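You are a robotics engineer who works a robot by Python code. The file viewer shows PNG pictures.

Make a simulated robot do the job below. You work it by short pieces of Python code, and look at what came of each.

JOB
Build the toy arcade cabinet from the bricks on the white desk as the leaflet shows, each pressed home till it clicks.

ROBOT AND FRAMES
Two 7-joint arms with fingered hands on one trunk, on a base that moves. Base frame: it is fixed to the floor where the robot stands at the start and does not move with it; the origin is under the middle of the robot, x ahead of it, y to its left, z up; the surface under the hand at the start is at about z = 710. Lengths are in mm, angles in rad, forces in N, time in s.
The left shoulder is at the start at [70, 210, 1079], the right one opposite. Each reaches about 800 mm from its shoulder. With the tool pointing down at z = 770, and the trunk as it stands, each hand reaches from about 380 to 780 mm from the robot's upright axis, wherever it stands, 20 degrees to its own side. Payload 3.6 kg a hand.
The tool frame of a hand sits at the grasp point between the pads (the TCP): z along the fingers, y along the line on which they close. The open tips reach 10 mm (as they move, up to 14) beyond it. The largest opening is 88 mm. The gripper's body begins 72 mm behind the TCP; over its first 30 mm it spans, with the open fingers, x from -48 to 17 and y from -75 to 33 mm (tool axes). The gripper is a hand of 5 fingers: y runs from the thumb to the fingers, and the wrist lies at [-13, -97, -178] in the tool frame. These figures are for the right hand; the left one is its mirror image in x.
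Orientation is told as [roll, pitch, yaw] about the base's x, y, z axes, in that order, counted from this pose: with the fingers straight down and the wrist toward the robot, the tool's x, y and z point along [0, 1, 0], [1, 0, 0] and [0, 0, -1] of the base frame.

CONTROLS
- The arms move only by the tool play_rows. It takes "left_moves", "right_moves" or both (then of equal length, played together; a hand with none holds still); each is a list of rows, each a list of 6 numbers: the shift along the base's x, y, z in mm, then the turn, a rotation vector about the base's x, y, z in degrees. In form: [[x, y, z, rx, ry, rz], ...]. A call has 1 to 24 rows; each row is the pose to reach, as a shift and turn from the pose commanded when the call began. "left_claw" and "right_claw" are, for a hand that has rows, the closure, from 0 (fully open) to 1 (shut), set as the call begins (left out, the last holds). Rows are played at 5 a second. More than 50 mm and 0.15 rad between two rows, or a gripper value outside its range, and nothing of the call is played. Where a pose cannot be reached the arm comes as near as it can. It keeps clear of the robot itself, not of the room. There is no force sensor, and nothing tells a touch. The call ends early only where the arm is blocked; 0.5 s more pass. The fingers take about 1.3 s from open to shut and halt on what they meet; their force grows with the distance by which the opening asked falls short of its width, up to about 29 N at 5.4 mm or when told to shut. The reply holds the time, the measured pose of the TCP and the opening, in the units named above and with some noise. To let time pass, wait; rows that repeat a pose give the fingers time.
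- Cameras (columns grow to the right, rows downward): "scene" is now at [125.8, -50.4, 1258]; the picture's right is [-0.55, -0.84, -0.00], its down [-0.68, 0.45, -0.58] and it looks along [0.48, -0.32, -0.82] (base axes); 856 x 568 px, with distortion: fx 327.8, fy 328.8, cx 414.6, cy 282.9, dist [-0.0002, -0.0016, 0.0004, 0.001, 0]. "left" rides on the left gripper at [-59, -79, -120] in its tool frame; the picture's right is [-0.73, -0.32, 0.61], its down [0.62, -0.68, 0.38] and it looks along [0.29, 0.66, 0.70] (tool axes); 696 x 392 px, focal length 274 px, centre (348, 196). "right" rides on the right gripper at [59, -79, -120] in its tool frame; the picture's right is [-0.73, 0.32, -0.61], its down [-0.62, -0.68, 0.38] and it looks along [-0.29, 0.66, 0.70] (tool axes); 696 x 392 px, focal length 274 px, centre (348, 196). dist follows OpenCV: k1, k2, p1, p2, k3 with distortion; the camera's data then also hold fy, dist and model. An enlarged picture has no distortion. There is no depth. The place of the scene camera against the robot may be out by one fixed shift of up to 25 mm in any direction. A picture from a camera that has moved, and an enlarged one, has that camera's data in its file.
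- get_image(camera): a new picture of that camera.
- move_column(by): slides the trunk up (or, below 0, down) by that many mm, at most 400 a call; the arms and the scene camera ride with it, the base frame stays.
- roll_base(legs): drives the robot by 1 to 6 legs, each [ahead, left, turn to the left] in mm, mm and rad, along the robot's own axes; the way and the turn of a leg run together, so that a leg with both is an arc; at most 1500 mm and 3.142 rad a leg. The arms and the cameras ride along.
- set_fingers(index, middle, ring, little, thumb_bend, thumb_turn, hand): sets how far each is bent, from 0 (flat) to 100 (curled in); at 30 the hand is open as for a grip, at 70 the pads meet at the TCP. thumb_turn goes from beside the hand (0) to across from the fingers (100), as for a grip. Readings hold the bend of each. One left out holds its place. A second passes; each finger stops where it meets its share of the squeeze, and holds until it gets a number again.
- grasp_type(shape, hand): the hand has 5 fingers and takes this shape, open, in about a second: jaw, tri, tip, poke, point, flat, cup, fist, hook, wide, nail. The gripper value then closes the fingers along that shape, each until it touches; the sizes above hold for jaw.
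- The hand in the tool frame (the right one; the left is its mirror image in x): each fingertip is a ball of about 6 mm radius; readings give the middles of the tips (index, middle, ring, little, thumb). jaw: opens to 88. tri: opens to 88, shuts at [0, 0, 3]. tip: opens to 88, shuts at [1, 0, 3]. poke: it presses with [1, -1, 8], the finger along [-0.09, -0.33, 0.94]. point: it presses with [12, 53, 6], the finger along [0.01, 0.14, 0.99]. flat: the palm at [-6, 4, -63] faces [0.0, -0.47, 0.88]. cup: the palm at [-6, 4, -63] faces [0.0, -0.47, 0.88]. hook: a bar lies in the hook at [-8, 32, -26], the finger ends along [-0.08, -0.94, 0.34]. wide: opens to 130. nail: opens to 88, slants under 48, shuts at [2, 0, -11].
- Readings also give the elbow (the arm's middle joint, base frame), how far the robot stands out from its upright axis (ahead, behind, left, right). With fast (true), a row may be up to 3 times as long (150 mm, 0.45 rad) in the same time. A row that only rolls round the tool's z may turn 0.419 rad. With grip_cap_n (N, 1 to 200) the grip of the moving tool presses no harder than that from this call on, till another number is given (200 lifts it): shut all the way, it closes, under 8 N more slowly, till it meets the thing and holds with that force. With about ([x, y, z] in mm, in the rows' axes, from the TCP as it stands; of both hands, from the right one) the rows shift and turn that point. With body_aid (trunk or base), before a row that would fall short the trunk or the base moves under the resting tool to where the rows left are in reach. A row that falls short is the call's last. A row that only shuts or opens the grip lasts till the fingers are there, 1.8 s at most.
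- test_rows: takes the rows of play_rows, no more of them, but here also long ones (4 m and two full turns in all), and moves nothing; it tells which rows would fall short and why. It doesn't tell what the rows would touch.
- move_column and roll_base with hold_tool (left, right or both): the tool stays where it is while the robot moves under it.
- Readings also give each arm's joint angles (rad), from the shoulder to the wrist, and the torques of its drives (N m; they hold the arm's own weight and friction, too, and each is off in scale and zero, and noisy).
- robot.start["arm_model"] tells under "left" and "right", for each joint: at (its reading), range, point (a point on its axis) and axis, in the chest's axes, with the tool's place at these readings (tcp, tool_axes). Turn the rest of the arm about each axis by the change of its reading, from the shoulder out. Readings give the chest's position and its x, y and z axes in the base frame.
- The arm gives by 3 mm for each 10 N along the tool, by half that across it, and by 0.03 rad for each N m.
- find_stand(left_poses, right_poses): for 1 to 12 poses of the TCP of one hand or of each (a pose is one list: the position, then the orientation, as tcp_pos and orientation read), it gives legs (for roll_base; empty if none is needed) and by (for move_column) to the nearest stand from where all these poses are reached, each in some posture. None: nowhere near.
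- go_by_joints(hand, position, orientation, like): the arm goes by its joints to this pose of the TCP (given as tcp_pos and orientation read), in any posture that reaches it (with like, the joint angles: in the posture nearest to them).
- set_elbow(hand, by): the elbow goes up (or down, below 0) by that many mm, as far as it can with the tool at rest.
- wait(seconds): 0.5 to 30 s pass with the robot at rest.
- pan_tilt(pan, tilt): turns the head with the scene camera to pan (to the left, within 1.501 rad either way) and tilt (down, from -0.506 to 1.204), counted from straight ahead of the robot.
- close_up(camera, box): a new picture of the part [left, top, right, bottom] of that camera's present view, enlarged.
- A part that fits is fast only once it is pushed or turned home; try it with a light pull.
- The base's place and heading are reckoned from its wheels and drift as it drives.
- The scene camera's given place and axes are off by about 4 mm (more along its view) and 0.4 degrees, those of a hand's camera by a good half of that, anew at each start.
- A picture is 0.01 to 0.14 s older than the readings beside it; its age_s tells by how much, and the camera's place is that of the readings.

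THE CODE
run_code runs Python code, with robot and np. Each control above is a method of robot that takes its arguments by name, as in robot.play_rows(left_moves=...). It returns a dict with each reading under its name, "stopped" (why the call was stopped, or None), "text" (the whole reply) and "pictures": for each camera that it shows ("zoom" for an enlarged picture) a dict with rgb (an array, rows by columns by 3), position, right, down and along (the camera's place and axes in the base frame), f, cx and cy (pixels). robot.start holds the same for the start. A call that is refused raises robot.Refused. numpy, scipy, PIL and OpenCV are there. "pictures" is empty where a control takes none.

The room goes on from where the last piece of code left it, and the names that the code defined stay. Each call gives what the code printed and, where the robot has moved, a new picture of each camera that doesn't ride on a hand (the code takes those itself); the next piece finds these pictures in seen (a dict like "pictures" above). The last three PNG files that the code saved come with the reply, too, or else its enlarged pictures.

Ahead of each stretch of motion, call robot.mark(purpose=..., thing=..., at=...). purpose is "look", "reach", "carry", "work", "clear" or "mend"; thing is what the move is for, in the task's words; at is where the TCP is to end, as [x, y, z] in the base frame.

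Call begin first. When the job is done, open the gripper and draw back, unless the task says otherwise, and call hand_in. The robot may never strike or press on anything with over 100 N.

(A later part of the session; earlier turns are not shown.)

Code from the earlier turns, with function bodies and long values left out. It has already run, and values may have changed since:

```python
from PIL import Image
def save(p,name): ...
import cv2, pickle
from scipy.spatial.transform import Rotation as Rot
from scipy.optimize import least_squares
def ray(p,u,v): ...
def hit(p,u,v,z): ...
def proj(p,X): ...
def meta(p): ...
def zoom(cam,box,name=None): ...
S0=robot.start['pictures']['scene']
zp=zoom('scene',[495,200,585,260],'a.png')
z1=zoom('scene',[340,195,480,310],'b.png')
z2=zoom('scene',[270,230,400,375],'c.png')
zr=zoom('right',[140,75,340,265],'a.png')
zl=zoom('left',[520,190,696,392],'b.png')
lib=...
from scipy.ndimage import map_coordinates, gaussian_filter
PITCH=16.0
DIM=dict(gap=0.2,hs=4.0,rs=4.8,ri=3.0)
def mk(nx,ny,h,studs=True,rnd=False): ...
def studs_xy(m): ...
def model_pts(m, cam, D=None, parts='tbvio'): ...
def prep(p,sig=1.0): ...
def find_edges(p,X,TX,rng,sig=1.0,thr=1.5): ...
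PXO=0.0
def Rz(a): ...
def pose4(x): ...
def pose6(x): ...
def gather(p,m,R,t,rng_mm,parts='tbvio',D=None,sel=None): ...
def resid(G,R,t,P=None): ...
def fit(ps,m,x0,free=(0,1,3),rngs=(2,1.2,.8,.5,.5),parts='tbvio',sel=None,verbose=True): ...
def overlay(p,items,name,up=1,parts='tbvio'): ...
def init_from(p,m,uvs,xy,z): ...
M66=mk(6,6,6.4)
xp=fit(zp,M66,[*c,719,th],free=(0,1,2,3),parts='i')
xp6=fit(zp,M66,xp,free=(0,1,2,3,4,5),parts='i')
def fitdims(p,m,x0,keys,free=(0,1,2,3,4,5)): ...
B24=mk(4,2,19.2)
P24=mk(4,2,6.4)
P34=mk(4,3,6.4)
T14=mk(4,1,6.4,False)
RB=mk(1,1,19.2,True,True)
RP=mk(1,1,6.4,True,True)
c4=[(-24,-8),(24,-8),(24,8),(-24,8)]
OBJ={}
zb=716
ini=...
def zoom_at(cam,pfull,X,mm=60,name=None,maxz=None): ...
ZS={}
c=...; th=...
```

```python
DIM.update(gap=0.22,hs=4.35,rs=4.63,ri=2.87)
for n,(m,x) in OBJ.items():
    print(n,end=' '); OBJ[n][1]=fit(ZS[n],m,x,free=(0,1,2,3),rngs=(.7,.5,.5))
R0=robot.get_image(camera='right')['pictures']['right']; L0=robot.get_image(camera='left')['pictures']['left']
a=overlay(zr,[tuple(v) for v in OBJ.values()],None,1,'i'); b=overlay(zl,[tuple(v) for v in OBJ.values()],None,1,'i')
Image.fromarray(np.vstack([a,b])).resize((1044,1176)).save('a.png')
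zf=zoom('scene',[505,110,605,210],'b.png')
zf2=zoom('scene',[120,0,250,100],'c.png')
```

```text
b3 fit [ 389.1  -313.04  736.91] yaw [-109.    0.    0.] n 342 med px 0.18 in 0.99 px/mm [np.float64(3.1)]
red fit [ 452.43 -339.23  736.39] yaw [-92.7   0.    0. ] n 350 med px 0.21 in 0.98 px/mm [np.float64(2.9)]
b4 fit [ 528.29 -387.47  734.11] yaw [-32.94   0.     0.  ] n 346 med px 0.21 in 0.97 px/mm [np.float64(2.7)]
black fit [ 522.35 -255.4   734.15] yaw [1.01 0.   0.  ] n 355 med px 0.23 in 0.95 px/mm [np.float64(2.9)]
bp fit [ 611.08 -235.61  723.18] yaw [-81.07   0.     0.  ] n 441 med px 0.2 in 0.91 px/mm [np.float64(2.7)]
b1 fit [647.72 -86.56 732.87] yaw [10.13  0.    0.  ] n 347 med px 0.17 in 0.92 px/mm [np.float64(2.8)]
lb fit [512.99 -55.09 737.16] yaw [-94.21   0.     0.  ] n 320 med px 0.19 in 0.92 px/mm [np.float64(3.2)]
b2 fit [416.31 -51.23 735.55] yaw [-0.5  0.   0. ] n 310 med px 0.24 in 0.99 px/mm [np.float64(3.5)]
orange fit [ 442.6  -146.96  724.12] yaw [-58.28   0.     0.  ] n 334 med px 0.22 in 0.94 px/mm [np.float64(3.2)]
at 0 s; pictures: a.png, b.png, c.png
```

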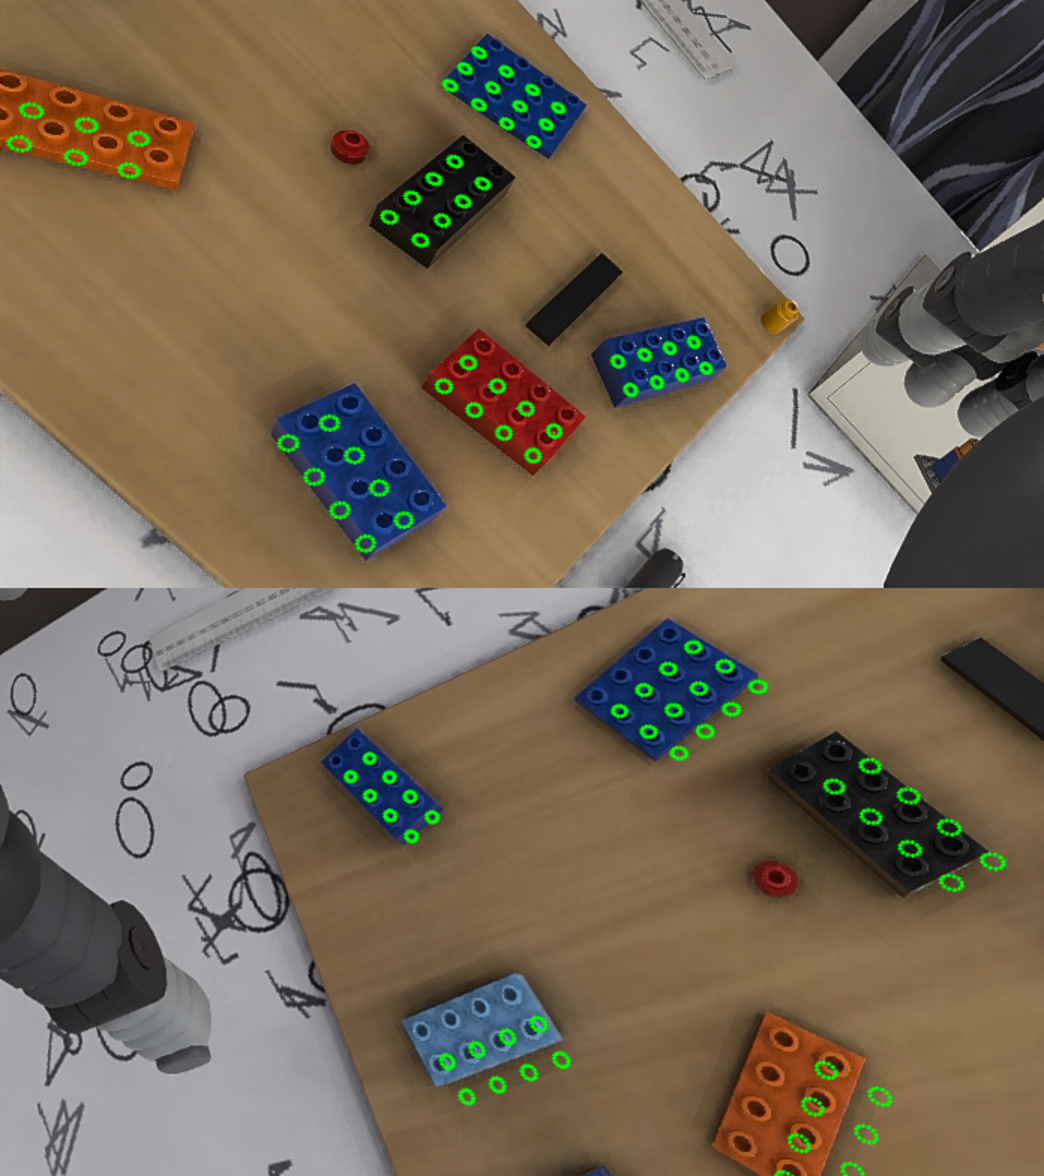

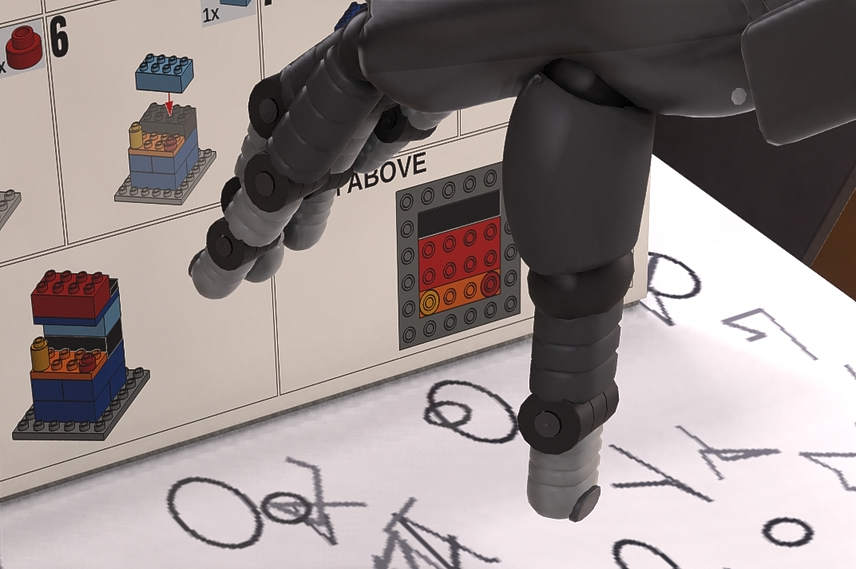

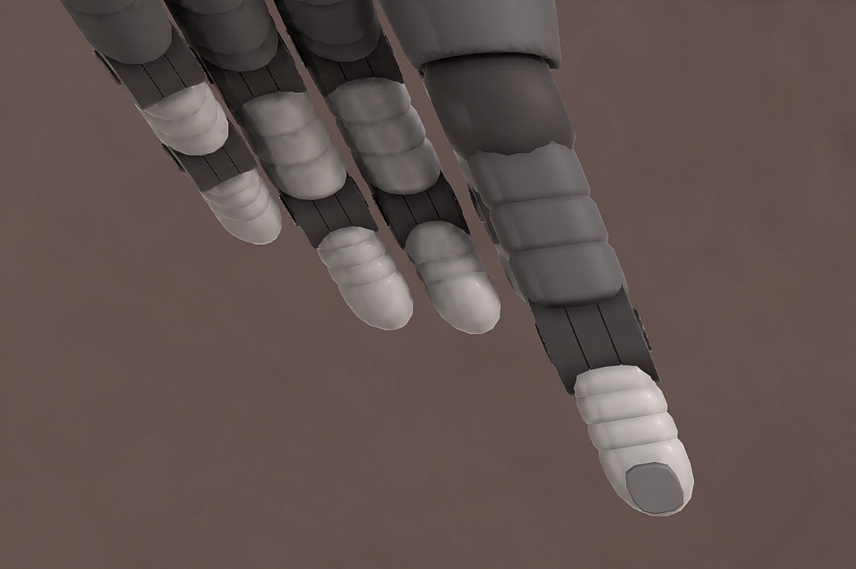

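```python
for i in range(3):
    r=robot.get_image(camera='right'); p=r['pictures']['right']; print(p['position'],np.round(p['along'],4).tolist(),list(r.keys()))
def keypts(m):
    a=m['nx']*8;b=m['ny']*8
    if m['rnd']: return np.array([[0,0,0],[0,0,DIM['hs']],[0,0,-m['h']]],float)
    return np.array([[sx*a,sy*b,0] for sx in(1,-1) for sy in(1,-1)]+[[0,0,-m['h']]],float)
def search(p,m,x,rx=6,step=1.5,parts='tbi'):
    # coarse search of xy by mean edge strength
    g=prep(p,1.5); best=None
    R,t=pose6(list(x)+[0]*(6-len(x))); P,T,K,ok=model_pts(m,R.T@(p['position']-t),None,parts); P=P[ok];T=T[ok]
    X=P@R.T+t; uv=proj(p,X); tt=proj(p,X+.05*T@R.T)-uv; tt/=np.linalg.norm(tt,axis=1)[:,None]; n=np.stack([-tt[:,1],tt[:,0]],1)
    for dx in np.arange(-rx,rx+.01,step):
        for dy in np.arange(-rx,rx+.01,step):
            q=proj(p,X+[dx,dy,0]); a=q+n;b=q-n
            d=np.stack([map_coordinates(g[...,c],[a[:,1],a[:,0]],order=1,mode='nearest')-map_coordinates(g[...,c],[b[:,1],b[:,0]],order=1,mode='nearest') for c in range(3)],1)
            s=np.sqrt(np.linalg.norm(d,axis=1)).mean()
            if best is None or s>best[0]: best=(s,dx,dy)
    x=np.array(list(x)+[0]*(6-len(x)),float); x[0]+=best[1];x[1]+=best[2]; return x
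OBS=[]  # (camera, picture meta, object name, keypoint pixels, shot id)
def addobs(cam,p,n,m,x,shot):
    R,t=pose6(x); OBS.append(dict(cam=cam,p={k:v for k,v in p.items() if k in('position','right','down','along','f','cx','cy')},n=n,m=m,uv=proj(p,keypts(m)@R.T+t),shot=shot))
for n,(m,x) in OBJ.items(): addobs('scene',ZS[n],n,m,x,'s0')
xp=fit(zp,M66,xp6,free=(0,1,2,3,4,5),rngs=(.7,.5,.5)); addobs('scene',zp,'plate',M66,xp,'s0')
for cam,P0,names in (('right',R0,['b3','red','b4','black','bp','b1','lb','orange']),('left',L0,['b1','lb','bp','black'])):
    for n in names:
        m,x=OBJ[n]; x=x+np.array([16,0,0,0,0,0]); p=zoom_at(cam,P0,x[:3],42)
        x=search(p,m,x,7,1); print(cam,n,end=' '); x=fit(p,m,x,free=(0,1,2,3),rngs=(1.2,1,.7,.5,.5)); addobs(cam,p,n,m,x,cam[0]+'0')
overlay(p,[(m,x)],'a.png')
```

```text
[ 264.2 -335.9 1109.4] [0.6567, -0.2884, -0.6968] ['stopped', 'text', 'taken', 'pictures']
[ 264.2 -335.9 1109.4] [0.6567, -0.2884, -0.6968] ['stopped', 'text', 'taken', 'pictures']
[ 264.2 -335.9 1109.4] [0.6567, -0.2884, -0.6968] ['stopped', 'text', 'taken', 'pictures']
fit [ 412.21 -578.07  715.91] yaw [-3.25 -0.23  0.07] n 1110 med px 0.23 in 0.92 px/mm [np.float64(4.2)]
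right b3 fit [ 400.55 -313.11  736.2 ] yaw [-109.52    0.      0.  ] n 358 med px 0.23 in 0.98 px/mm [np.float64(4.7)]
right red fit [ 463.81 -339.53  735.99] yaw [-93.24   0.     0.  ] n 333 med px 0.25 in 0.9 px/mm [np.float64(4.2)]
right b4 fit [ 537.5  -387.05  736.31] yaw [-33.37   0.     0.  ] n 354 med px 0.27 in 0.97 px/mm [np.float64(3.6)]
right black fit [ 533.3  -255.48  735.53] yaw [0.55 0.   0.  ] n 351 med px 0.24 in 0.98 px/mm [np.float64(4.0)]
right bp fit [ 623.57 -237.42  723.31] yaw [-81.56   0.     0.  ] n 444 med px 0.19 in 0.92 px/mm [np.float64(3.5)]
right b1 fit [660.64 -87.3  734.02] yaw [9.68 0.   0.  ] n 351 med px 0.26 in 0.96 px/mm [np.float64(3.7)]
right lb fit [528.01 -55.78 735.08] yaw [-94.74   0.     0.  ] n 339 med px 0.35 in 0.88 px/mm [np.float64(4.7)]
right orange fit [ 455.77 -147.74  723.32] yaw [-58.63   0.     0.  ] n 331 med px 0.26 in 0.84 px/mm [np.float64(4.7)]
left b1 fit [660.13 -84.68 733.85] yaw [9.36 0.   0.  ] n 356 med px 0.31 in 0.96 px/mm [np.float64(3.4)]
left lb fit [529.12 -51.7  735.01] yaw [-95.13   0.     0.  ] n 349 med px 0.32 in 0.92 px/mm [np.float64(4.0)]
left bp fit [ 623.9  -233.35  721.1 ] yaw [-81.99   0.     0.  ] n 462 med px 0.32 in 0.92 px/mm [np.float64(3.9)]
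left black fit [ 533.16 -251.23  733.19] yaw [0.24 0.   0.  ] n 344 med px 0.31 in 0.9 px/mm [np.float64(4.7)]
at 0 s; pictures: a.png
```

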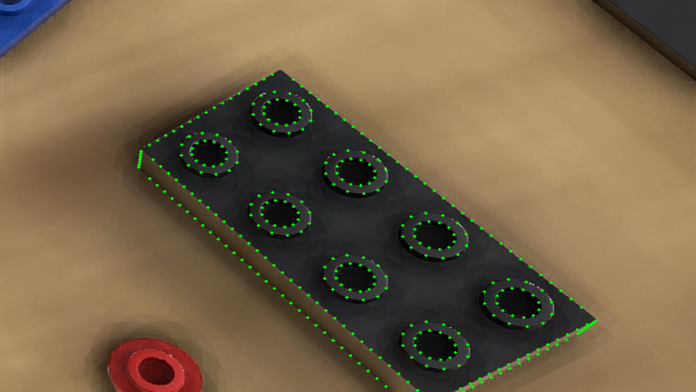

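```python
lib2=r'''
CAL={'scene':np.zeros(6),'right':np.zeros(6),'left':np.zeros(6)}; SHIFT=np.zeros(3)
def corr(p,cam,c=None,sh=None,extra=None):
    c=CAL[cam] if c is None else c; sh=SHIFT if sh is None else sh
    A=np.stack([p['right'],p['down'],p['along']],1); U,_,Vt=np.linalg.svd(A); A=U@Vt
    if extra is not None: c=c+extra
    q=dict(p); q['position']=np.asarray(p['position'])+A@c[:3]+(sh if cam=='scene' else 0)
    A=A@Rot.from_rotvec(c[3:]).as_matrix(); q['right'],q['down'],q['along']=A.T; q['nom']={k:p[k] for k in('position','right','down','along','f','cx','cy')}
    return q
def bundle(OBS,init,verbose=True):
    global SHIFT
    names=sorted({o['n'] for o in OBS}); shots=sorted({o['shot'] for o in OBS})
    x0=np.concatenate([CAL['scene'],CAL['right'],CAL['left'],SHIFT,[716,710]]+[np.array(init[n])[[0,1,3]] for n in names]+[np.zeros(6*len(shots))])
    def un(x):
        return dict(scene=x[:6],right=x[6:12],left=x[12:18]),x[18:21],x[21:23],{n:x[23+3*i:26+3*i] for i,n in enumerate(names)},{s:x[23+3*len(names)+6*i:][:6] for i,s in enumerate(shots)}
    def f(x,only=False):
        C,sh,zz,O,S=un(x); r=[]
        for o in OBS:
            q=corr(o['p'],o['cam'],C[o['cam']],sh,S[o['shot']]); y=O[o['n']]; z=(zz[1] if o['n'].startswith('plate') else zz[0])+o['m']['h']
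            r.append(((proj(q,keypts(o['m'])@Rz(y[2]).T+[y[0],y[1],z])-o['uv'])/0.4).ravel())
        if only: return r
        r+=[C['scene']/[3,3,5,.005,.005,.005],C['right']/[1.7,1.7,2.5,.003,.003,.003],C['left']/[1.7,1.7,2.5,.003,.003,.003],sh/14,[(zz[1]-710)/4]]
        r+=[S[s]/[.3,.3,.3,.001,.001,.001] for s in shots]
        return np.concatenate(r)
    s=least_squares(f,x0,loss='soft_l1',f_scale=2,x_scale='jac'); C,sh,zz,O,S=un(s.x); CAL.update(C); SHIFT=sh
    if verbose:
        for k,v in C.items(): print(k,v[:3],np.degrees(v[3:]))
        print('shift',sh,'z board,table',zz); print('rms px',[round(float(np.sqrt((r**2).mean())*.4),2) for r in f(s.x,True)])
        print({k:np.round(np.r_[v[:3],np.degrees(v[3:])],2).tolist() for k,v in S.items()})
    return O,zz
'''
open('lib2.py','w').write(lib2); exec(lib2)
init={n:v[1] for n,v in OBJ.items()}; init['plate']=xp
O,zz=bundle(OBS,init)
ZB,ZT=zz
W={}
for n,y in O.items():
    m=M66 if n=='plate' else OBJ[n][0]
    W[n]=[m,np.array([y[0],y[1],(ZT if n=='plate' else ZB)+m['h'],y[2],0,0])]; print(n,W[n][1][:3],np.degrees(y[2]))
Sc=corr(S0,'scene'); Rc=corr(R0,'right'); z1c=corr(z1,'scene')
c,th=init_from(z1c,T14,[(434,187),(464,177),(536,266),(506,279)],[(32,8),(32,-8),(-32,-8),(-32,8)],ZB+6.4)
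ims=[]
for n,m,x in (('tile',T14,[*c,ZB+6.4,th]),('yel',RB,[*hit(z1c,561,15,ZB+23.5)[:2],ZB+19.2,0]),('rr',RP,[*hit(z1c,255,361,ZB+10.7)[:2],ZB+6.4,0])):
    ps=[corr(zoom_at('scene',Sc,x[:3],20),'scene'),corr(zoom_at('right',Rc,x[:3],20),'right')]
    x=fit(ps,m,x,free=(0,1,3) if n=='tile' else (0,1),rngs=(2,1.5,1,.7,.5)); W[n]=[m,x]
    row=[]
    for p in ps:
        im=overlay(p,[(m,x)],None,2); u,v=(proj(p,x[:3])[0]*2).astype(int); im=np.pad(im,((200,200),(200,200),(0,0))); row.append(im[v:v+400,u:u+400])
    ims.append(np.vstack(row))
Image.fromarray(np.hstack(ims)).save('a.png')
```

```text
scene [-0.36 -0.23  0.63] [0.1  0.07 0.54]
right [-0.99 -0.72 -0.01] [-0.02 -0.09  0.1 ]
left [ 0.57 -0.78 -2.41] [-0.09 -0.04 -0.29]
shift [10.99  2.8  -1.1 ] z board,table [716.49 708.15]
rms px [0.23, 0.19, 0.21, 0.2, 0.19, 0.19, 0.29, 0.14, 0.16, 0.25, 0.15, 0.13, 0.1, 0.21, 0.1, 0.34, 0.18, 0.22, 0.09, 0.15, 0.11, 0.16]
{'l0': [0.02, -0.02, -0.03, -0.01, -0.0, -0.03], 'r0': [-0.03, -0.02, -0.0, -0.0, -0.01, 0.01], 's0': [-0.0, -0.0, 0.0, 0.0, 0.0, 0.02]}
b1 [659.   -86.69 735.69] 9.63057442788495
b2 [429.86 -49.48 735.69] -1.0095708873144502
b3 [ 400.55 -311.12  735.69] -109.60720769976903
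b4 [ 537.34 -385.21  735.69] -33.46101879730486
black [ 532.89 -253.77  735.69] 0.49652740074056784
bp [ 623.61 -235.61  722.89] -81.67540933895137
lb [527.9  -54.24 735.69] -94.82728687628092
orange [ 456.05 -145.58  722.89] -58.76261626554683
plate [ 421.24 -575.85  714.55] -3.79334129227166
red [ 463.59 -337.64  735.69] -93.3326068010835
fit [ 540.11 -330.57  722.89] yaw [-4.07  0.    0.  ] n 257 med px 0.35 in 0.92 px/mm [np.float64(2.7), np.float64(3.7)]
fit [ 619.24 -429.02  735.69] yaw [0. 0. 0.] n 215 med px 0.59 in 0.77 px/mm [np.float64(2.5), np.float64(3.2)]
fit [ 527.36 -207.    722.89] yaw [0. 0. 0.] n 197 med px 0.46 in 0.8 px/mm [np.float64(2.9), np.float64(4.1)]
at 0 s; pictures: a.png
```

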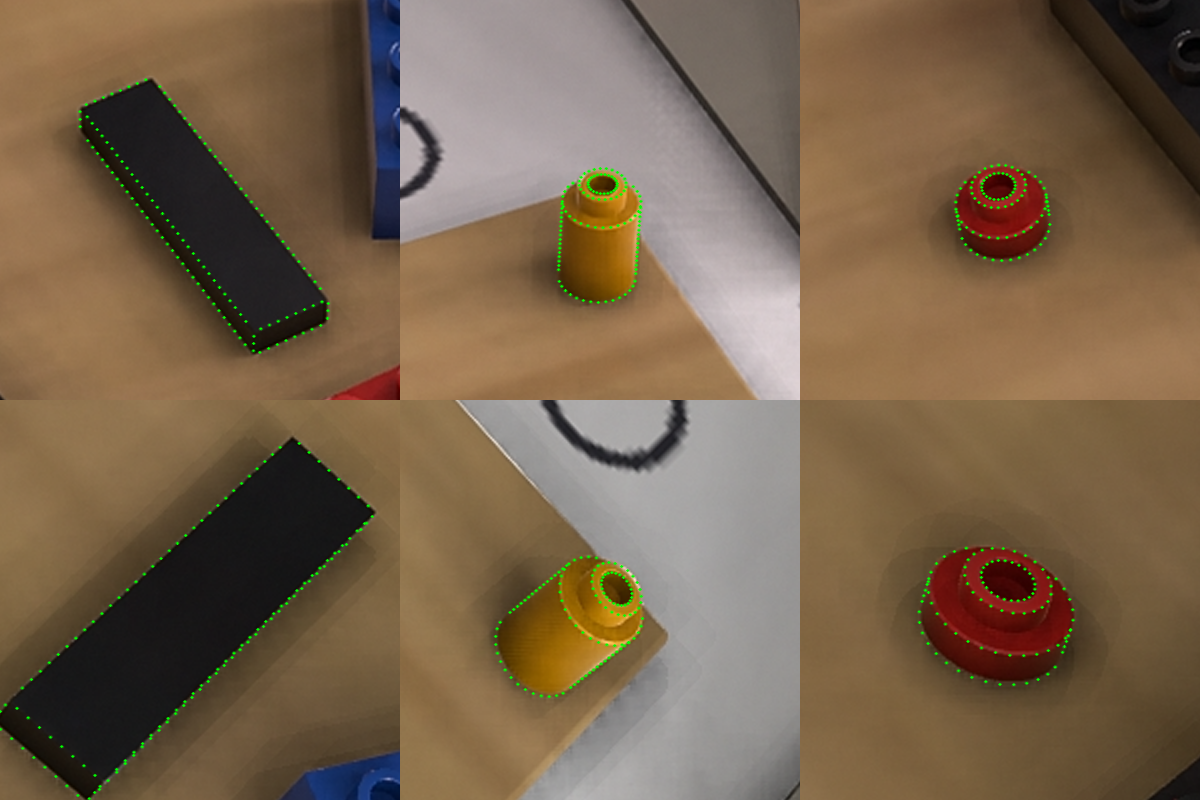

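```python
def tri(obs):
    A=np.zeros((3,3));b=np.zeros(3)
    for p,u,v in obs:
        d=ray(p,u,v);M=np.eye(3)-np.outer(d,d);A+=M;b+=M@p['position']
    return np.linalg.solve(A,b)
print('leaf TL',tri([(Sc,436,60),(Rc,466,93)]),'BL',hit(Sc,457,204,ZT),hit(Rc,334,203,ZT),'BR',hit(Sc,590,165,ZT), 'foot back',hit(Sc,425,162,ZT))
print('pen',hit(Sc,490,246,ZT+8),hit(Sc,523,291,ZT+8))
R00=np.array([[0,1,0],[1,0,0],[0,0,-1.]]).T
def Rtool(o): return Rot.from_euler('xyz',o).as_matrix()@R00
CUR=dict(pos=np.array(robot.start['right_tcp_pos'],float),R=Rtool([0,0,0]))
def row_to(pos,R,cur=None):
    cur=cur or CUR
    return list(np.asarray(pos)-cur['pos'])+list(np.degrees(Rot.from_matrix(R@cur['R'].T).as_rotvec()))
def Ry(psi): return Rtool([0,0,np.radians(psi)])
for n,pos,psi in [('b3',(400,-311,735),-19.6),('plate',(421,-576,735),-3.8),('plate',(421,-576,735),-93.8),('plate',(421,-576,850),-3.8),('plate',(421,-576,850),-93.8),('plate',(421,-576,780),41),('plate',(421,-576,780),-49),('plate',(421,-576,780),86),('b1',(659,-87,735),9.6),('b2',(430,-49,735),-1),('lb',(528,-54,735),-5),('lb',(528,-54,735),85),('or',(456,-146,725),-59),('bp',(624,-236,725),8),('bp',(624,-236,725),-82),('yel',(619,-429,735),-60)]:
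    r=robot.test_rows(right_moves=[[float(v) for v in row_to(pos,Ry(psi))]]); print(n,pos,psi,r['text'])
```

```text
leaf TL [ 741.69 -501.2   975.27] BL [ 602.53 -480.47  708.15] [ 602.08 -479.24  708.15] BR [ 523.45 -878.91  708.15] foot back [ 788.06 -512.98  708.15]
pen [ 448.05 -450.29  716.15] [ 321.86 -425.59  716.15]
b3 (400, -311, 735) -19.6 every row is in reach
right fingertips at the last pose, as now bent (base frame): [[447.0, -321.0, 734.0], [443.0, -335.0, 733.0], [438.0, -348.0, 736.0], [432.0, -359.0, 752.0], [352.0, -293.0, 735.0]]
plate (421, -576, 735) -3.8 every row is in reach
right fingertips at the last pose, as now bent (base frame): [[469.0, -573.0, 734.0], [469.0, -587.0, 733.0], [468.0, -601.0, 736.0], [465.0, -614.0, 752.0], [370.0, -571.0, 735.0]]
plate (421, -576, 735) -93.8 every row is in reach
right fingertips at the last pose, as now bent (base frame): [[422.0, -624.0, 734.0], [408.0, -624.0, 733.0], [394.0, -623.0, 736.0], [381.0, -620.0, 752.0], [423.0, -525.0, 735.0]]
plate (421, -576, 850) -3.8 every row is in reach
right fingertips at the last pose, as now bent (base frame): [[469.0, -573.0, 849.0], [469.0, -587.0, 848.0], [468.0, -601.0, 851.0], [465.0, -614.0, 867.0], [370.0, -571.0, 850.0]]
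plate (421, -576, 850) -93.8 right hand would fall short: row 1 (row 1: joint 1, 6 at its end (1 is at the shoulder); short by 174.0 mm and 1.204 rad; another posture of the arm reaches the last pose; with body_aid the robot looks for a place from which the rows are in reach)
right fingertips at the last pose, as now bent (base frame): [[422.0, -624.0, 849.0], [408.0, -624.0, 848.0], [394.0, -623.0, 851.0], [381.0, -620.0, 867.0], [423.0, -525.0, 850.0]]
plate (421, -576, 780) 41 every row is in reach
right fingertips at the last pose, as now bent (base frame): [[454.0, -539.0, 779.0], [464.0, -548.0, 778.0], [473.0, -559.0, 781.0], [480.0, -570.0, 797.0], [382.0, -607.0, 780.0]]
plate (421, -576, 780) -49 every row is in reach
right fingertips at the last pose, as now bent (base frame): [[456.0, -608.0, 779.0], [446.0, -618.0, 778.0], [435.0, -627.0, 781.0], [424.0, -634.0, 797.0], [387.0, -537.0, 780.0]]
plate (421, -576, 780) 86 right hand would fall short: row 1 (row 1: joint 1, 5 at its end (1 is at the shoulder); short by 30.0 mm and 0.157 rad; no clear posture reaches the last pose from here; it does with the base 100.0 mm ahead and 0.0 to the left; it does with the tool turned by [-0.262, 0.017, 0.0] rad about the base axes; with body_aid the robot looks for a place from which the rows are in reach)
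right fingertips at the last pose, as now bent (base frame): [[418.0, -525.0, 779.0], [432.0, -525.0, 778.0], [446.0, -526.0, 781.0], [459.0, -529.0, 797.0], [416.0, -624.0, 780.0]]
b1 (659, -87, 735) 9.6 right hand would fall short: row 1 (row 1: joint 1, 2 at its end (1 is at the shoulder); short by 140.0 mm and 0.052 rad; another posture of the arm reaches the last pose; with body_aid the robot looks for a place from which the rows are in reach)
right fingertips at the last pose, as now bent (base frame): [[705.0, -72.0, 734.0], [709.0, -86.0, 733.0], [711.0, -100.0, 736.0], [711.0, -113.0, 752.0], [609.0, -94.0, 735.0]]
b2 (430, -49, 735) -1 right hand would fall short: row 1 (row 1: joint 4 at its end (1 is at the shoulder); short by 365.0 mm and 0.017 rad; another posture of the arm reaches the last pose; with body_aid the robot looks for a place from which the rows are in reach)
right fingertips at the last pose, as now bent (base frame): [[478.0, -43.0, 734.0], [479.0, -57.0, 733.0], [479.0, -71.0, 736.0], [476.0, -84.0, 752.0], [379.0, -47.0, 735.0]]
lb (528, -54, 735) -5 right hand would fall short: row 1 (row 1: joint 1, 2 at its end (1 is at the shoulder); short by 118.0 mm and 0.017 rad; another posture of the arm reaches the last pose; with body_aid the robot looks for a place from which the rows are in reach)
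right fingertips at the last pose, as now bent (base frame): [[576.0, -52.0, 734.0], [576.0, -66.0, 733.0], [575.0, -80.0, 736.0], [572.0, -92.0, 752.0], [477.0, -48.0, 735.0]]
lb (528, -54, 735) 85 right hand would fall short: row 1 (row 1: joint 1, 2 at its end (1 is at the shoulder); short by 88.0 mm and 0.262 rad; another posture of the arm reaches the last pose; with body_aid the robot looks for a place from which the rows are in reach)
right fingertips at the last pose, as now bent (base frame): [[526.0, -3.0, 734.0], [540.0, -3.0, 733.0], [554.0, -5.0, 736.0], [567.0, -8.0, 752.0], [523.0, -102.0, 735.0]]
or (456, -146, 725) -59 right hand would fall short: row 1 (row 1: joint 4, 6 at its end (1 is at the shoulder); short by 309.0 mm and 0.838 rad; another posture of the arm reaches the last pose; with body_aid the robot looks for a place from which the rows are in reach)
right fingertips at the last pose, as now bent (base frame): [[484.0, -184.0, 724.0], [473.0, -192.0, 723.0], [461.0, -199.0, 726.0], [449.0, -204.0, 742.0], [429.0, -102.0, 725.0]]
bp (624, -236, 725) 8 right hand would fall short: row 1 (row 1: joint 1, 2 at its end (1 is at the shoulder); short by 55.0 mm and 0.017 rad; another posture of the arm reaches the last pose; with body_aid the robot looks for a place from which the rows are in reach)
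right fingertips at the last pose, as now bent (base frame): [[671.0, -223.0, 724.0], [674.0, -236.0, 723.0], [676.0, -250.0, 726.0], [675.0, -263.0, 742.0], [573.0, -241.0, 725.0]]
bp (624, -236, 725) -82 right hand would fall short: row 1 (row 1: joint 1, 2 at its end (1 is at the shoulder); short by 119.0 mm and 0.401 rad; another posture of the arm reaches the last pose; with body_aid the robot looks for a place from which the rows are in reach)
right fingertips at the last pose, as now bent (base frame): [[635.0, -282.0, 724.0], [621.0, -285.0, 723.0], [607.0, -287.0, 726.0], [594.0, -287.0, 742.0], [616.0, -185.0, 725.0]]
yel (619, -429, 735) -60 right hand would fall short: row 1 (row 1: joint 1, 2 at its end (1 is at the shoulder); short by 44.0 mm and 0.122 rad; another posture of the arm reaches the last pose; with body_aid the robot looks for a place from which the rows are in reach)
right fingertips at the last pose, as now bent (base frame): [[647.0, -467.0, 734.0], [635.0, -475.0, 733.0], [623.0, -482.0, 736.0], [611.0, -487.0, 752.0], [593.0, -384.0, 735.0]]
at 0 s; pictures: scene
```

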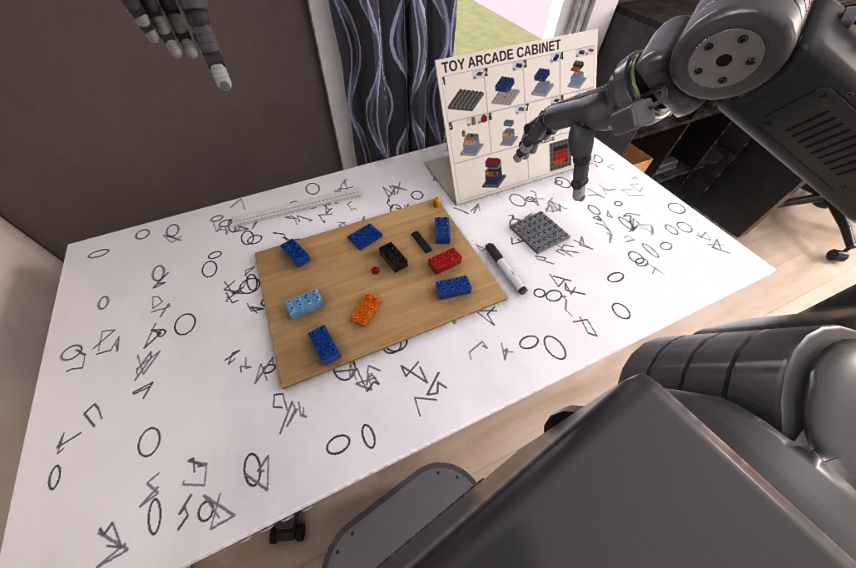

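```python
lib3=r'''
AM=robot.start['arm_model']['right']
Q0=np.array(AM['at']); QR=np.array(AM['range']); JP=np.array(AM['point']); JA=np.array(AM['axis']); JA/=np.linalg.norm(JA,axis=1)[:,None]
TCP0=np.array(AM['tcp']); RT0=np.array(AM['tool_axes']).T; _u,_,_v=np.linalg.svd(RT0); RT0=_u@_v
CH=dict(p=np.array(robot.start['chest position']),R=np.array(robot.start['chest axes']).T)
def rod(a,t):
    K=np.array([[0,-a[2],a[1]],[a[2],0,-a[0]],[-a[1],a[0],0]]); return np.eye(3)+np.sin(t)*K+(1-np.cos(t))*K@K
def fk(q,ch=None):
    ch=ch or CH; R=ch['R'].copy(); t=ch['p'].astype(float).copy(); pts=[];ax=[]
    for i in range(7):
        pts.append(R@JP[i]+t); ax.append(R@JA[i]); Ri=rod(JA[i],q[i]-Q0[i]); t=t+R@(JP[i]-Ri@JP[i]); R=R@Ri
    return R@TCP0+t,R@RT0,np.array(pts),np.array(ax)
def jac(q,ch=None):
    p,R,pts,ax=fk(q,ch); return np.vstack([np.cross(ax,p-pts).T,ax.T]),p,R,pts
def ik(pos,R,q,ch=None,it=60,cen=0.0):
    q=np.array(q,float); Wt=np.array([1,1,1,200,200,200.])
    for k in range(it):
        J,p,Rr,pts=jac(q,ch); e=np.r_[pos-p,Rot.from_matrix(R@Rr.T).as_rotvec()]*Wt; J=J*Wt[:,None]
        if np.linalg.norm(e)<.05 and (cen==0 or k>it-10): break
        Ji=J.T@np.linalg.inv(J@J.T+25*np.eye(6)); dq=Ji@e
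        if cen and k<it-12:
            g=1/np.maximum(q-QR[:,0],.02)**2-1/np.maximum(QR[:,1]-q,.02)**2
            n=np.linalg.svd(J)[2][-1]; dq+=n*np.clip(cen*(n@g),-.08,.08)
        dq*=min(1,.4/(abs(dq).max()+1e-9)); q=np.clip(q+dq,QR[:,0],QR[:,1])
    J,p,Rr,pts=jac(q,ch); err=np.linalg.norm(np.r_[pos-p,Rot.from_matrix(R@Rr.T).as_rotvec()]*Wt)
    return q,err,pts
def marg(q): return np.minimum(q-QR[:,0],QR[:,1]-q)
'''
open('lib3.py','w').write(lib3); exec(lib3)
print(fk(robot.start['right_joint angles'])[:3])
rng=np.random.default_rng(0)
tests=[('b3',(400,-311,735),-19.6),('plate',(421,-576,735),-3.8),('plate',(421,-576,735),-93.8),('plate',(421,-576,850),-93.8),('b1',(659,-87,735),9.6),('b2',(430,-49,735),-1),('or',(456,-146,725),-59),('yel',(619,-429,735),-60)]
for n,pos,psi in tests:
    sols=[]
    for k in range(25):
        q,e,pts=ik(np.array(pos,float),Ry(psi),rng.uniform(QR[:,0],QR[:,1]),it=70,cen=.02)
        if e<1 and not any(abs(q-s[0]).max()<.35 for s in sols): sols.append((q,pts[3]))
    print(n,pos,psi)
    for q,el in sols: print('   ',q,'el',el,'m',marg(q).min().round(2))
```

```text
(array([ 341.67, -391.37,  991.96]), array([[-0.,  1.,  0.],
       [ 1.,  0., -0.],
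       [-0.,  0., -1.]]), array([[  69.7 , -141.8 , 1079.21],
       [  69.7 , -209.7 , 1079.29],
       [  41.69, -296.29, 1065.44],
       [   0.71, -508.18, 1045.87],
       [  86.59, -492.49, 1089.61],
       [ 244.52, -403.81, 1169.68],
       [ 277.66, -403.85, 1125.84]]))
b3 (400, -311, 735) -19.6
    [ 1.84 -0.4   2.56  2.3  -0.29 -0.98 -2.17] el [ 354.21 -104.37 1133.11] m 0.0
    [ 0.9   1.37 -1.51  2.3  -2.78  1.17 -1.52] el [ 140.2  -504.84 1025.46] m 0.08
    [ 1.02  1.37 -1.65  2.3   0.36 -1.16  1.64] el [ 144.3  -504.83 1031.24] m 0.22
    [ 1.84 -0.4   2.57  2.3   2.85  0.98  0.97] el [ 354.22 -104.58 1133.46] m 0.0
    [ 0.66  1.36 -1.25  2.3   0.36 -1.18  1.57] el [ 132.07 -504.3  1013.74] m 0.22
    [-1.1   2.07  0.3   2.3  -2.83  1.01 -1.02] el [ 220.42 -474.75 1124.04] m 0.03
plate (421, -576, 735) -3.8
    [1.73 0.44 2.27 1.48 2.04 1.06 0.99] el [ 337.34 -360.47 1103.43] m 0.29
    [-0.16  0.85  0.5   1.48 -2.09  1.12  2.78] el [  63.74 -449.9   886.28] m 0.22
    [-0.45  1.2   0.32  1.48  1.37 -0.75 -0.19] el [  49.88 -499.24  975.6 ] m 0.67
    [-0.66  1.89 -0.3   1.48  0.24  0.14  1.69] el [ 144.94 -504.   1131.21] m 0.5
    [-0.75  1.99 -0.33  1.48 -2.24 -0.2  -2.01] el [ 167.95 -494.36 1144.72] m 0.4
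    [-0.6   1.83 -0.29  1.48 -0.27  0.14  2.14] el [ 132.84 -508.25 1122.28] m 0.55
    [ 0.22  1.62 -0.84  1.48  1.86 -0.32 -0.22] el [  90.09 -517.19 1077.09] m 0.95
plate (421, -576, 735) -93.8
    [ 1.48 -0.06  2.01  1.55 -1.62 -0.49  0.21] el [ 375.26 -218.02 1040.37] m 0.34
    [ 1.67  1.32 -2.25  1.55 -2.18  1.27 -1.  ] el [ 169.65 -501.09 1071.06] m 0.15
    [ 0.87 -0.1   1.26  1.55  2.05  1.12 -2.75] el [ 309.95 -206.52  886.3 ] m 0.25
    [ 1.66  1.32 -2.24  1.55  0.96 -1.27  2.14] el [ 169.3  -501.19 1070.53] m 0.14
    [-1.03  2.2   0.04  1.55  1.29 -0.88  2.35] el [ 240.33 -457.27 1146.86] m 0.12
plate (421, -576, 850) -93.8
    [-0.57  2.2  -0.14  1.69 -1.73  1.04 -1.01] el [ 189.42 -459.88 1213.6 ] m 0.36
    [ 1.71 -0.12  1.88  1.69 -1.79 -0.62  0.17] el [ 375.82 -201.3  1113.37] m 0.28
    [ 1.05 -0.09  1.17  1.69  1.93  1.31 -2.91] el [ 342.9  -209.8   936.72] m 0.09
    [ 2.07  0.09  2.28  1.69  0.38  0.27 -2.32] el [ 345.36 -258.49 1207.97] m 0.28
b1 (659, -87, 735) 9.6
    [ 1.22  0.39 -1.51  1.17  0.82 -0.88  0.84] el [ 346.83 -298.79  978.16] m 0.53
    [ 1.4   0.37 -1.86  1.17 -2.16  0.74 -2.14] el [ 360.46 -293.87 1021.55] m 0.68
b2 (430, -49, 735) -1
    [ 1.69  0.32 -2.31  2.11  0.62 -1.22  2.2 ] el [ 367.89 -285.53 1095.99] m 0.2
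    [ 1.71  0.31 -2.32  2.11 -2.52  1.21 -0.93] el [ 368.54 -281.81 1100.35] m 0.21
    [-0.12 -0.4  -0.3   2.11 -0.51 -1.41  0.04] el [ 64.19 -82.01 798.83] m 0.0
or (456, -146, 725) -59
    [ 1.78  0.24 -2.43  1.9  -1.95  1.33 -0.35] el [ 370.18 -265.16 1119.01] m 0.08
    [ 1.79  0.23 -2.45  1.9   1.21 -1.31  2.8 ] el [ 370.41 -260.97 1122.76] m 0.1
yel (619, -429, 735) -60
    [ 1.61 -0.14  2.3   1.13  0.78  0.34 -2.61] el [ 377.   -187.93 1072.83] m 0.26
    [ 0.86 -0.13  0.81  1.13 -0.92 -1.12  0.45] el [ 315.32 -191.3   894.07] m 0.27
    [ 1.45  0.79 -1.96  1.13  0.97 -1.09  1.72] el [ 302.14 -408.15 1039.93] m 0.32
    [ 1.49  0.77 -2.04  1.13 -2.13  1.06 -1.4 ] el [ 305.33 -405.68 1047.2 ] m 0.35
    [ 0.83 -0.1   0.74  1.13  2.27  1.16 -2.66] el [ 311.14 -198.72  888.08] m 0.26
    [ 1.53 -0.2   2.13  1.13 -2.05 -0.42  0.37] el [ 374.44 -172.82 1052.44] m 0.2
at 0 s; pictures: none, as the robot has not moved
```

```python
tests=[('b3',(400,-311,735),-19.6),('pl-4',(421,-576,735),-3.8),('pl-4hi',(421,-576,860),-3.8),('pl-94',(421,-576,735),-93.8),('pl-94m',(421,-576,790),-93.8),('pl-94hi',(421,-576,850),-93.8),('b1',(659,-87,735),9.6),('b2',(430,-49,735),-1),('b2hi',(430,-49,790),-1),('or',(456,-146,725),-59),('orhi',(456,-146,780),-59),('yel',(619,-429,735),-60),('yel90',(619,-429,735),-90),('bp',(624,-236,725),8),('bp-82',(624,-236,725),-82),('red-93',(464,-338,735),-93),('lb-95',(528,-54,735),-95)]
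for dz in (0,50,100,150):
    ch=dict(p=CH['p']+[0,0,dz],R=CH['R']); print('dz',dz)
    for n,pos,psi in tests:
        q,e,pts=ik(np.array(pos,float),Ry(psi),[1.2,1.0,-1.7,1.6,.8,-1.0,1.5],ch,it=120,cen=.01)
        print('  ',n,q,'e',round(e,1),'el',pts[3].round(),'m',marg(q).min().round(2),marg(q).argmin()+1)
```

```text
dz 0
   b3 [ 0.98  1.37 -1.6   2.3   0.36 -1.16  1.63] e 0.0 el [ 143. -505. 1029.] m 0.22 4
   pl-4 [ 0.75  1.61 -1.34  1.48  1.81 -0.35 -0.2 ] e 0.0 el [  86. -517. 1071.] m 0.96 2
   pl-4hi [ 0.94  1.77 -1.2   1.63  1.74 -0.67 -0.11] e 0.0 el [  47. -516. 1109.] m 0.74 6
   pl-94 [ 1.66  1.32 -2.24  1.55  0.96 -1.27  2.14] e 0.0 el [ 169. -501. 1071.] m 0.14 6
   pl-94m [ 2.07  1.35 -2.52  1.64  1.02 -1.35  2.07] e 0.0 el [ 154. -506. 1098.] m 0.04 3
   pl-94hi [ 2.33  1.41 -2.57  1.69  1.04 -1.41  1.96] e 36.1 el [ 134. -510. 1107.] m 0.0 3
   b1 [ 1.26  0.39 -1.59  1.17  0.86 -0.85  0.88] e 0.0 el [ 350. -299.  987.] m 0.56 6
   b2 [ 1.69  0.32 -2.31  2.11  0.62 -1.22  2.2 ] e 0.0 el [ 368. -286. 1096.] m 0.2 6
   b2hi [ 1.88  0.32 -2.29  2.2   0.77 -1.19  2.19] e 0.0 el [ 359. -286. 1152.] m 0.23 6
   or [ 1.81  0.21 -2.48  1.9   1.22 -1.29  2.81] e 0.0 el [ 371. -255. 1127.] m 0.09 3
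   orhi [ 1.98  0.21 -2.47  1.99  1.34 -1.27  2.76] e 0.0 el [ 357. -257. 1179.] m 0.09 3
   yel [ 1.45  0.79 -1.96  1.13  0.98 -1.09  1.72] e 0.0 el [ 302. -408. 1040.] m 0.33 6
   yel90 [ 1.51  0.52 -2.26  0.78  1.41 -1.24  2.  ] e 0.0 el [ 346. -343. 1045.] m 0.18 6
   bp [ 1.15  0.78 -1.49  1.4   0.89 -0.77  0.72] e 0.0 el [ 288. -405.  985.] m 0.64 6
   bp-82 [ 1.58  0.18 -2.42  0.93  1.56 -1.28  2.25] e 0.0 el [ 375. -246. 1062.] m 0.13 6
   red-93 [ 1.84  0.68 -2.53  1.78  1.32 -1.34  2.76] e 0.0 el [ 316. -390. 1122.] m 0.03 3
   lb-95 [ 1.69 -0.22 -2.54  1.06  1.99 -1.41  2.72] e 0.7 el [ 366. -126. 1092.] m 0.0 6
dz 50
   b3 [ 0.74  1.29 -1.48  2.18  0.23 -1.11  1.67] e 0.0 el [ 147. -497. 1049.] m 0.31 6
   pl-4 [ 0.59  1.5  -1.27  1.37  1.92 -0.26 -0.34] e 0.0 el [ 104. -514. 1094.] m 0.94 5
   pl-4hi [ 0.89  1.72 -1.29  1.59  1.75 -0.53 -0.12] e 0.0 el [  60. -517. 1147.] m 0.84 2
   pl-94 [ 1.37  1.26 -2.05  1.44  0.92 -1.19  2.18] e 0.0 el [ 184. -493. 1093.] m 0.23 6
   pl-94m [ 1.7   1.33 -2.26  1.56  0.96 -1.28  2.13] e 0.0 el [ 168. -502. 1123.] m 0.14 6
   pl-94hi [ 2.11  1.36 -2.53  1.65  1.02 -1.38  2.05] e 0.0 el [ 150. -507. 1149.] m 0.03 6
   b1 [ 1.12  0.33 -1.49  1.03  0.76 -0.79  0.81] e 0.0 el [ 340. -281. 1000.] m 0.62 6
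   b2 [ 1.51  0.33 -2.28  2.    0.49 -1.23  2.16] e 0.0 el [ 365. -289. 1092.] m 0.18 6
   b2hi [ 1.71  0.32 -2.31  2.12  0.63 -1.22  2.2 ] e 0.0 el [ 368. -285. 1151.] m 0.2 6
   or [ 1.64  0.21 -2.46  1.79  1.12 -1.3   2.81] e 0.0 el [ 374. -256. 1127.] m 0.11 3
   orhi [ 1.82  0.21 -2.48  1.91  1.23 -1.29  2.8 ] e 0.0 el [ 370. -256. 1182.] m 0.09 3
   yel [ 1.26  0.73 -1.8   0.99  0.87 -1.04  1.7 ] e 0.0 el [ 304. -393. 1048.] m 0.37 6
   yel90 [ 1.32  0.44 -2.1   0.55  1.32 -1.19  1.93] e 0.0 el [ 345. -318. 1045.] m 0.22 6
   bp [ 1.03  0.72 -1.43  1.27  0.82 -0.69  0.69] e 0.0 el [ 287. -389. 1004.] m 0.72 6
   bp-82 [ 1.41  0.15 -2.32  0.74  1.45 -1.27  2.21] e 0.0 el [ 369. -234. 1060.] m 0.15 6
   red-93 [ 1.65  0.68 -2.44  1.67  1.22 -1.33  2.77] e 0.0 el [ 321. -388. 1127.] m 0.08 6
   lb-95 [ 1.54 -0.25 -2.57  0.91  1.94 -1.4   2.7 ] e 0.0 el [ 362. -118. 1095.] m 0.0 3
dz 100
   b3 [ 0.55  1.2  -1.36  2.03  0.12 -1.05  1.69] e 0.0 el [ 147. -485. 1064.] m 0.37 6
   pl-4 [ 1.01  1.38 -1.88  1.22 -0.43  0.14  2.1 ] e 0.0 el [ 138. -505. 1126.] m 0.68 3
   pl-4hi [ 0.8   1.65 -1.33  1.53  1.78 -0.4  -0.17] e 0.0 el [  77. -518. 1182.] m 0.91 2
   pl-94 [ 1.12  1.17 -1.87  1.3   0.87 -1.11  2.2 ] e 0.0 el [ 197. -481. 1108.] m 0.3 6
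   pl-94m [ 1.4   1.26 -2.07  1.45  0.92 -1.2   2.18] e 0.0 el [ 183. -494. 1146.] m 0.22 6
   pl-94hi [ 1.76  1.33 -2.3   1.58  0.97 -1.29  2.12] e 0.0 el [ 165. -503. 1178.] m 0.12 6
   b1 [ 1.01  0.23 -1.4   0.83  0.7  -0.69  0.72] e 0.0 el [ 331. -253. 1021.] m 0.63 2
   b2 [ 1.3   0.36 -2.2   1.86  0.36 -1.23  2.08] e 0.0 el [ 349. -297. 1084.] m 0.19 6
   b2hi [ 1.53  0.33 -2.29  2.01  0.5  -1.23  2.17] e 0.0 el [ 366. -289. 1148.] m 0.18 6
   or [ 1.46  0.23 -2.41  1.65  1.   -1.32  2.78] e 0.0 el [ 369. -259. 1124.] m 0.09 6
   orhi [ 1.66  0.21 -2.46  1.8   1.13 -1.3   2.81] e 0.0 el [ 374. -256. 1182.] m 0.1 3
   yel [ 1.07  0.63 -1.55  0.78  0.73 -0.98  1.62] e 0.0 el [ 302. -366. 1051.] m 0.43 6
   yel90 [ 1.2   0.44 -1.97  0.52  1.19 -1.15  1.98] e 20.6 el [ 334. -316. 1063.] m 0.26 6
   bp [ 0.93  0.63 -1.39  1.11  0.79 -0.6   0.63] e 0.0 el [ 286. -367. 1026.] m 0.82 6
   bp-82 [ 1.15  0.01 -2.04  0.29  1.23 -1.23  2.02] e 0.0 el [ 345. -188. 1043.] m 0.18 6
   red-93 [ 1.47  0.65 -2.36  1.54  1.15 -1.31  2.77] e 0.0 el [ 323. -380. 1133.] m 0.11 6
   lb-95 [ 1.33 -0.27 -2.52  0.66  1.82 -1.41  2.64] e 0.8 el [ 347. -111. 1087.] m 0.0 6
dz 150
   b3 [ 0.4   1.09 -1.27  1.87  0.02 -0.97  1.69] e 0.0 el [ 142. -469. 1079.] m 0.44 6
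   pl-4 [ 0.79  1.23 -1.74  1.02  0.1   0.18  1.58] e 0.0 el [ 157. -490. 1135.] m 0.82 3
   pl-4hi [ 0.68  1.56 -1.32  1.43  1.86 -0.3  -0.26] e 0.0 el [  95. -516. 1209.] m 1.01 5
   pl-94 [ 0.89  1.06 -1.67  1.1   0.82 -1.04  2.18] e 0.0 el [ 205. -463. 1116.] m 0.37 6
   pl-94m [ 1.14  1.18 -1.88  1.31  0.88 -1.12  2.2 ] e 0.0 el [ 196. -483. 1162.] m 0.29 6
   pl-94hi [ 1.46  1.28 -2.1   1.48  0.93 -1.21  2.17] e 0.0 el [ 180. -496. 1202.] m 0.2 6
   b1 [ 0.95  0.06 -1.31  0.46  0.76 -0.5   0.51] e 0.0 el [ 324. -199. 1055.] m 0.42 4
   b2 [ 0.95  0.44 -1.9   1.7   0.17 -1.21  1.83] e 0.0 el [ 300. -315. 1053.] m 0.2 6
   b2hi [ 1.32  0.36 -2.21  1.88  0.37 -1.23  2.09] e 0.0 el [ 352. -296. 1140.] m 0.19 6
   or [ 1.32  0.18 -2.41  1.48  0.95 -1.27  2.77] e 0.0 el [ 360. -247. 1133.] m 0.15 6
   orhi [ 1.48  0.22 -2.41  1.66  1.01 -1.32  2.79] e 0.0 el [ 370. -259. 1180.] m 0.09 6
   yel [ 0.95  0.37 -1.24  0.29  0.56 -0.78  1.42] e 0.0 el [ 316. -295. 1065.] m 0.25 4
   yel90 [ 1.03  0.24 -1.96  0.08  1.31 -1.02  1.8 ] e 40.7 el [ 324. -256. 1062.] m 0.05 4
   bp [ 0.86  0.51 -1.35  0.87  0.83 -0.47  0.52] e 0.0 el [ 288. -334. 1051.] m 0.84 4
   bp-82 [ 1.09  0.09 -2.02  0.43  1.13 -1.21  2.15] e 30.8 el [ 338. -211. 1077.] m 0.2 6
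   red-93 [ 1.31  0.6  -2.3   1.37  1.1  -1.25  2.75] e 0.0 el [ 322. -364. 1142.] m 0.17 6
   lb-95 [ 0.97 -0.4  -2.57  0.03  1.76 -1.41  2.36] e 14.7 el [ 283.  -75. 1052.] m 0.0 2
at 0 s; pictures: none, as the robot has not moved
```

```python
lib4=r'''
from scipy.spatial.transform import Slerp
LAST={}
LOG=[]
def upd(r,show=True):
    LAST.clear(); LAST.update({k:v for k,v in r.items() if k not in('pictures',)})
    if 'chest position' in r: CH['p']=np.array(r['chest position'],float); CH['R']=np.array(r['chest axes']).T
    LOG.append((dict(LAST),dict(CUR)))
    if show: status()
    return r
def status():
    r=LAST; p=np.array(r['right_tcp_pos']); R=Rtool(r['right_orientation'])
    print('t',r['t'],'stop',r['stopped'],'| tcp',p,'err',p-CUR['pos'],'rot err deg',np.degrees(Rot.from_matrix(R@CUR['R'].T).as_rotvec()),'| w',r['right_width'],'chest z',r['chest position'][2])
    print('   q',r['right_joint angles'],'tq',r['right_joint torques'],'\n   tips',r['right_fingertips'],'bend',r['right_bend'])
def mkpath(pts,Rend=None,v=42,acc=14,blend=40,rot_span=(0,1),wmax=.135,vend=None,cur=None):
    cur=cur or CUR
    P=[np.array(cur['pos'],float)]+[np.array(p,float) for p in pts]; R0=cur['R']; R1=R0 if Rend is None else Rend
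    D=[P[0]]
    for i in range(1,len(P)-1):
        a=P[i-1]-P[i]; b=P[i+1]-P[i]; la=np.linalg.norm(a); lb=np.linalg.norm(b)
        ra=min(blend,la*(.7 if i==1 else .5)); rb=min(blend,lb*(.7 if i==len(P)-2 else .5))
        A=P[i]+a/la*ra; B=P[i]+b/lb*rb
        for s in np.linspace(0,1,25): D.append((1-s)**2*A+2*s*(1-s)*P[i]+s*s*B)
    D.append(P[-1]); D=np.array(D); S=np.r_[0,np.cumsum(np.linalg.norm(np.diff(D,axis=0),axis=1))]; L=max(S[-1],1e-6)
    rv=Rot.from_matrix(R1@R0.T).as_rotvec(); ang=np.linalg.norm(rv)
    u=np.linspace(0,1,801); X=np.stack([np.interp(u*L,S,D[:,k]) for k in range(3)],1)
    w=np.clip((u-rot_span[0])/(rot_span[1]-rot_span[0]),0,1); w=.5*w+.5*(w*w*(3-2*w))
    ds=L/800; vm=np.minimum(v,np.minimum(np.sqrt(2*acc*(u*L+.02*min(L,acc))),np.sqrt(2*(vend or acc)*((1-u)*L+.02*min(L,acc)))))
    dt=np.maximum(ds/(.5*(vm[1:]+vm[:-1])),np.diff(w)*ang/wmax); T=np.r_[0,np.cumsum(dt)]; n=max(1,int(np.ceil(T[-1]-1e-6)))
    out=[]
    for k in range(1,n+1):
        uu=np.interp(T[-1]*k/n,T,u); out.append((np.array([np.interp(uu,u,X[:,j]) for j in range(3)]),Rot.from_rotvec(rv*np.interp(uu,u,w)).as_matrix()@R0))
    return out
def rows_of(path): return [[round(float(v),3) for v in row_to(p,R)] for p,R in path]
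def test(path):
    r=robot.test_rows(right_moves=rows_of(path)); t=r['text'].split('\n')[0]; return t
def play(path,claw=None,show=True,check=True,**kw):
    assert len(path)<=24,len(path)
    if check:
        t=test(path)
        if 'every row' not in t: raise RuntimeError(t)
    a=dict(right_moves=rows_of(path),**kw)
    if claw is not None: a['right_claw']=float(claw)
    r=robot.play_rows(**a); CUR['pos']=path[-1][0].copy(); CUR['R']=path[-1][1].copy()
    upd(r,show)
    if r['stopped']: print('STOPPED',r['text'])
    return r
def hold(n=1): return [(CUR['pos'].copy(),CUR['R'].copy())]*n
def mark(purpose,thing,at): robot.mark(purpose=purpose,thing=thing,at=[round(float(v),1) for v in at])
def img(cam): return corr(robot.get_image(camera=cam)['pictures'][cam],cam)
def zat(cam,full,X,mm=45,name=None,maxz=None): return corr(zoom_at(cam,full,X,mm,name,maxz),cam)
def meas_tool(): return np.array(LAST['right_tcp_pos'],float),Rtool(LAST['right_orientation'])
'''
open('lib4.py','w').write(lib4); exec(lib4)
qs=np.array(robot.start['right_joint angles'])
tgt=np.array([400.5,-311,795.]); q1,e,pts=ik(tgt,Ry(-19.6),[1.1,1.4,-1.6,2.35,.5,-1.2,1.6],it=120,cen=.01); print(q1,e)
for s in np.linspace(0,1,9):
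    p,R,pts,_=fk(qs+(q1-qs)*s); print(p.round(),R[:,2],'el',pts[3].round())
```

```text
[ 1.34  1.45 -1.77  2.4   0.55 -1.23  1.56] 2.987356344733073e-13
[ 342. -391.  992.] [ 0. -0. -1.] el [   1. -508. 1046.]
[ 365. -367.  957.] [-0.01  0.09 -1.  ] el [  27. -509. 1022.]
[ 385. -337.  927.] [-0.03  0.14 -0.99] el [  55. -509. 1009.]
[ 400. -309.  901.] [-0.04  0.16 -0.99] el [  83. -508. 1005.]
[ 410. -288.  878.] [-0.05  0.14 -0.99] el [ 107. -508. 1009.]
[ 414. -278.  856.] [-0.05  0.11 -0.99] el [ 124. -507. 1019.]
[ 414. -280.  834.] [-0.04  0.07 -1.  ] el [ 134. -507. 1033.]
[ 410. -292.  814.] [-0.02  0.03 -1.  ] el [ 136. -509. 1047.]
[ 400. -311.  795.] [-0.  0. -1.] el [ 132. -511. 1058.]
at 0 s; pictures: none, as the robot has not moved
```

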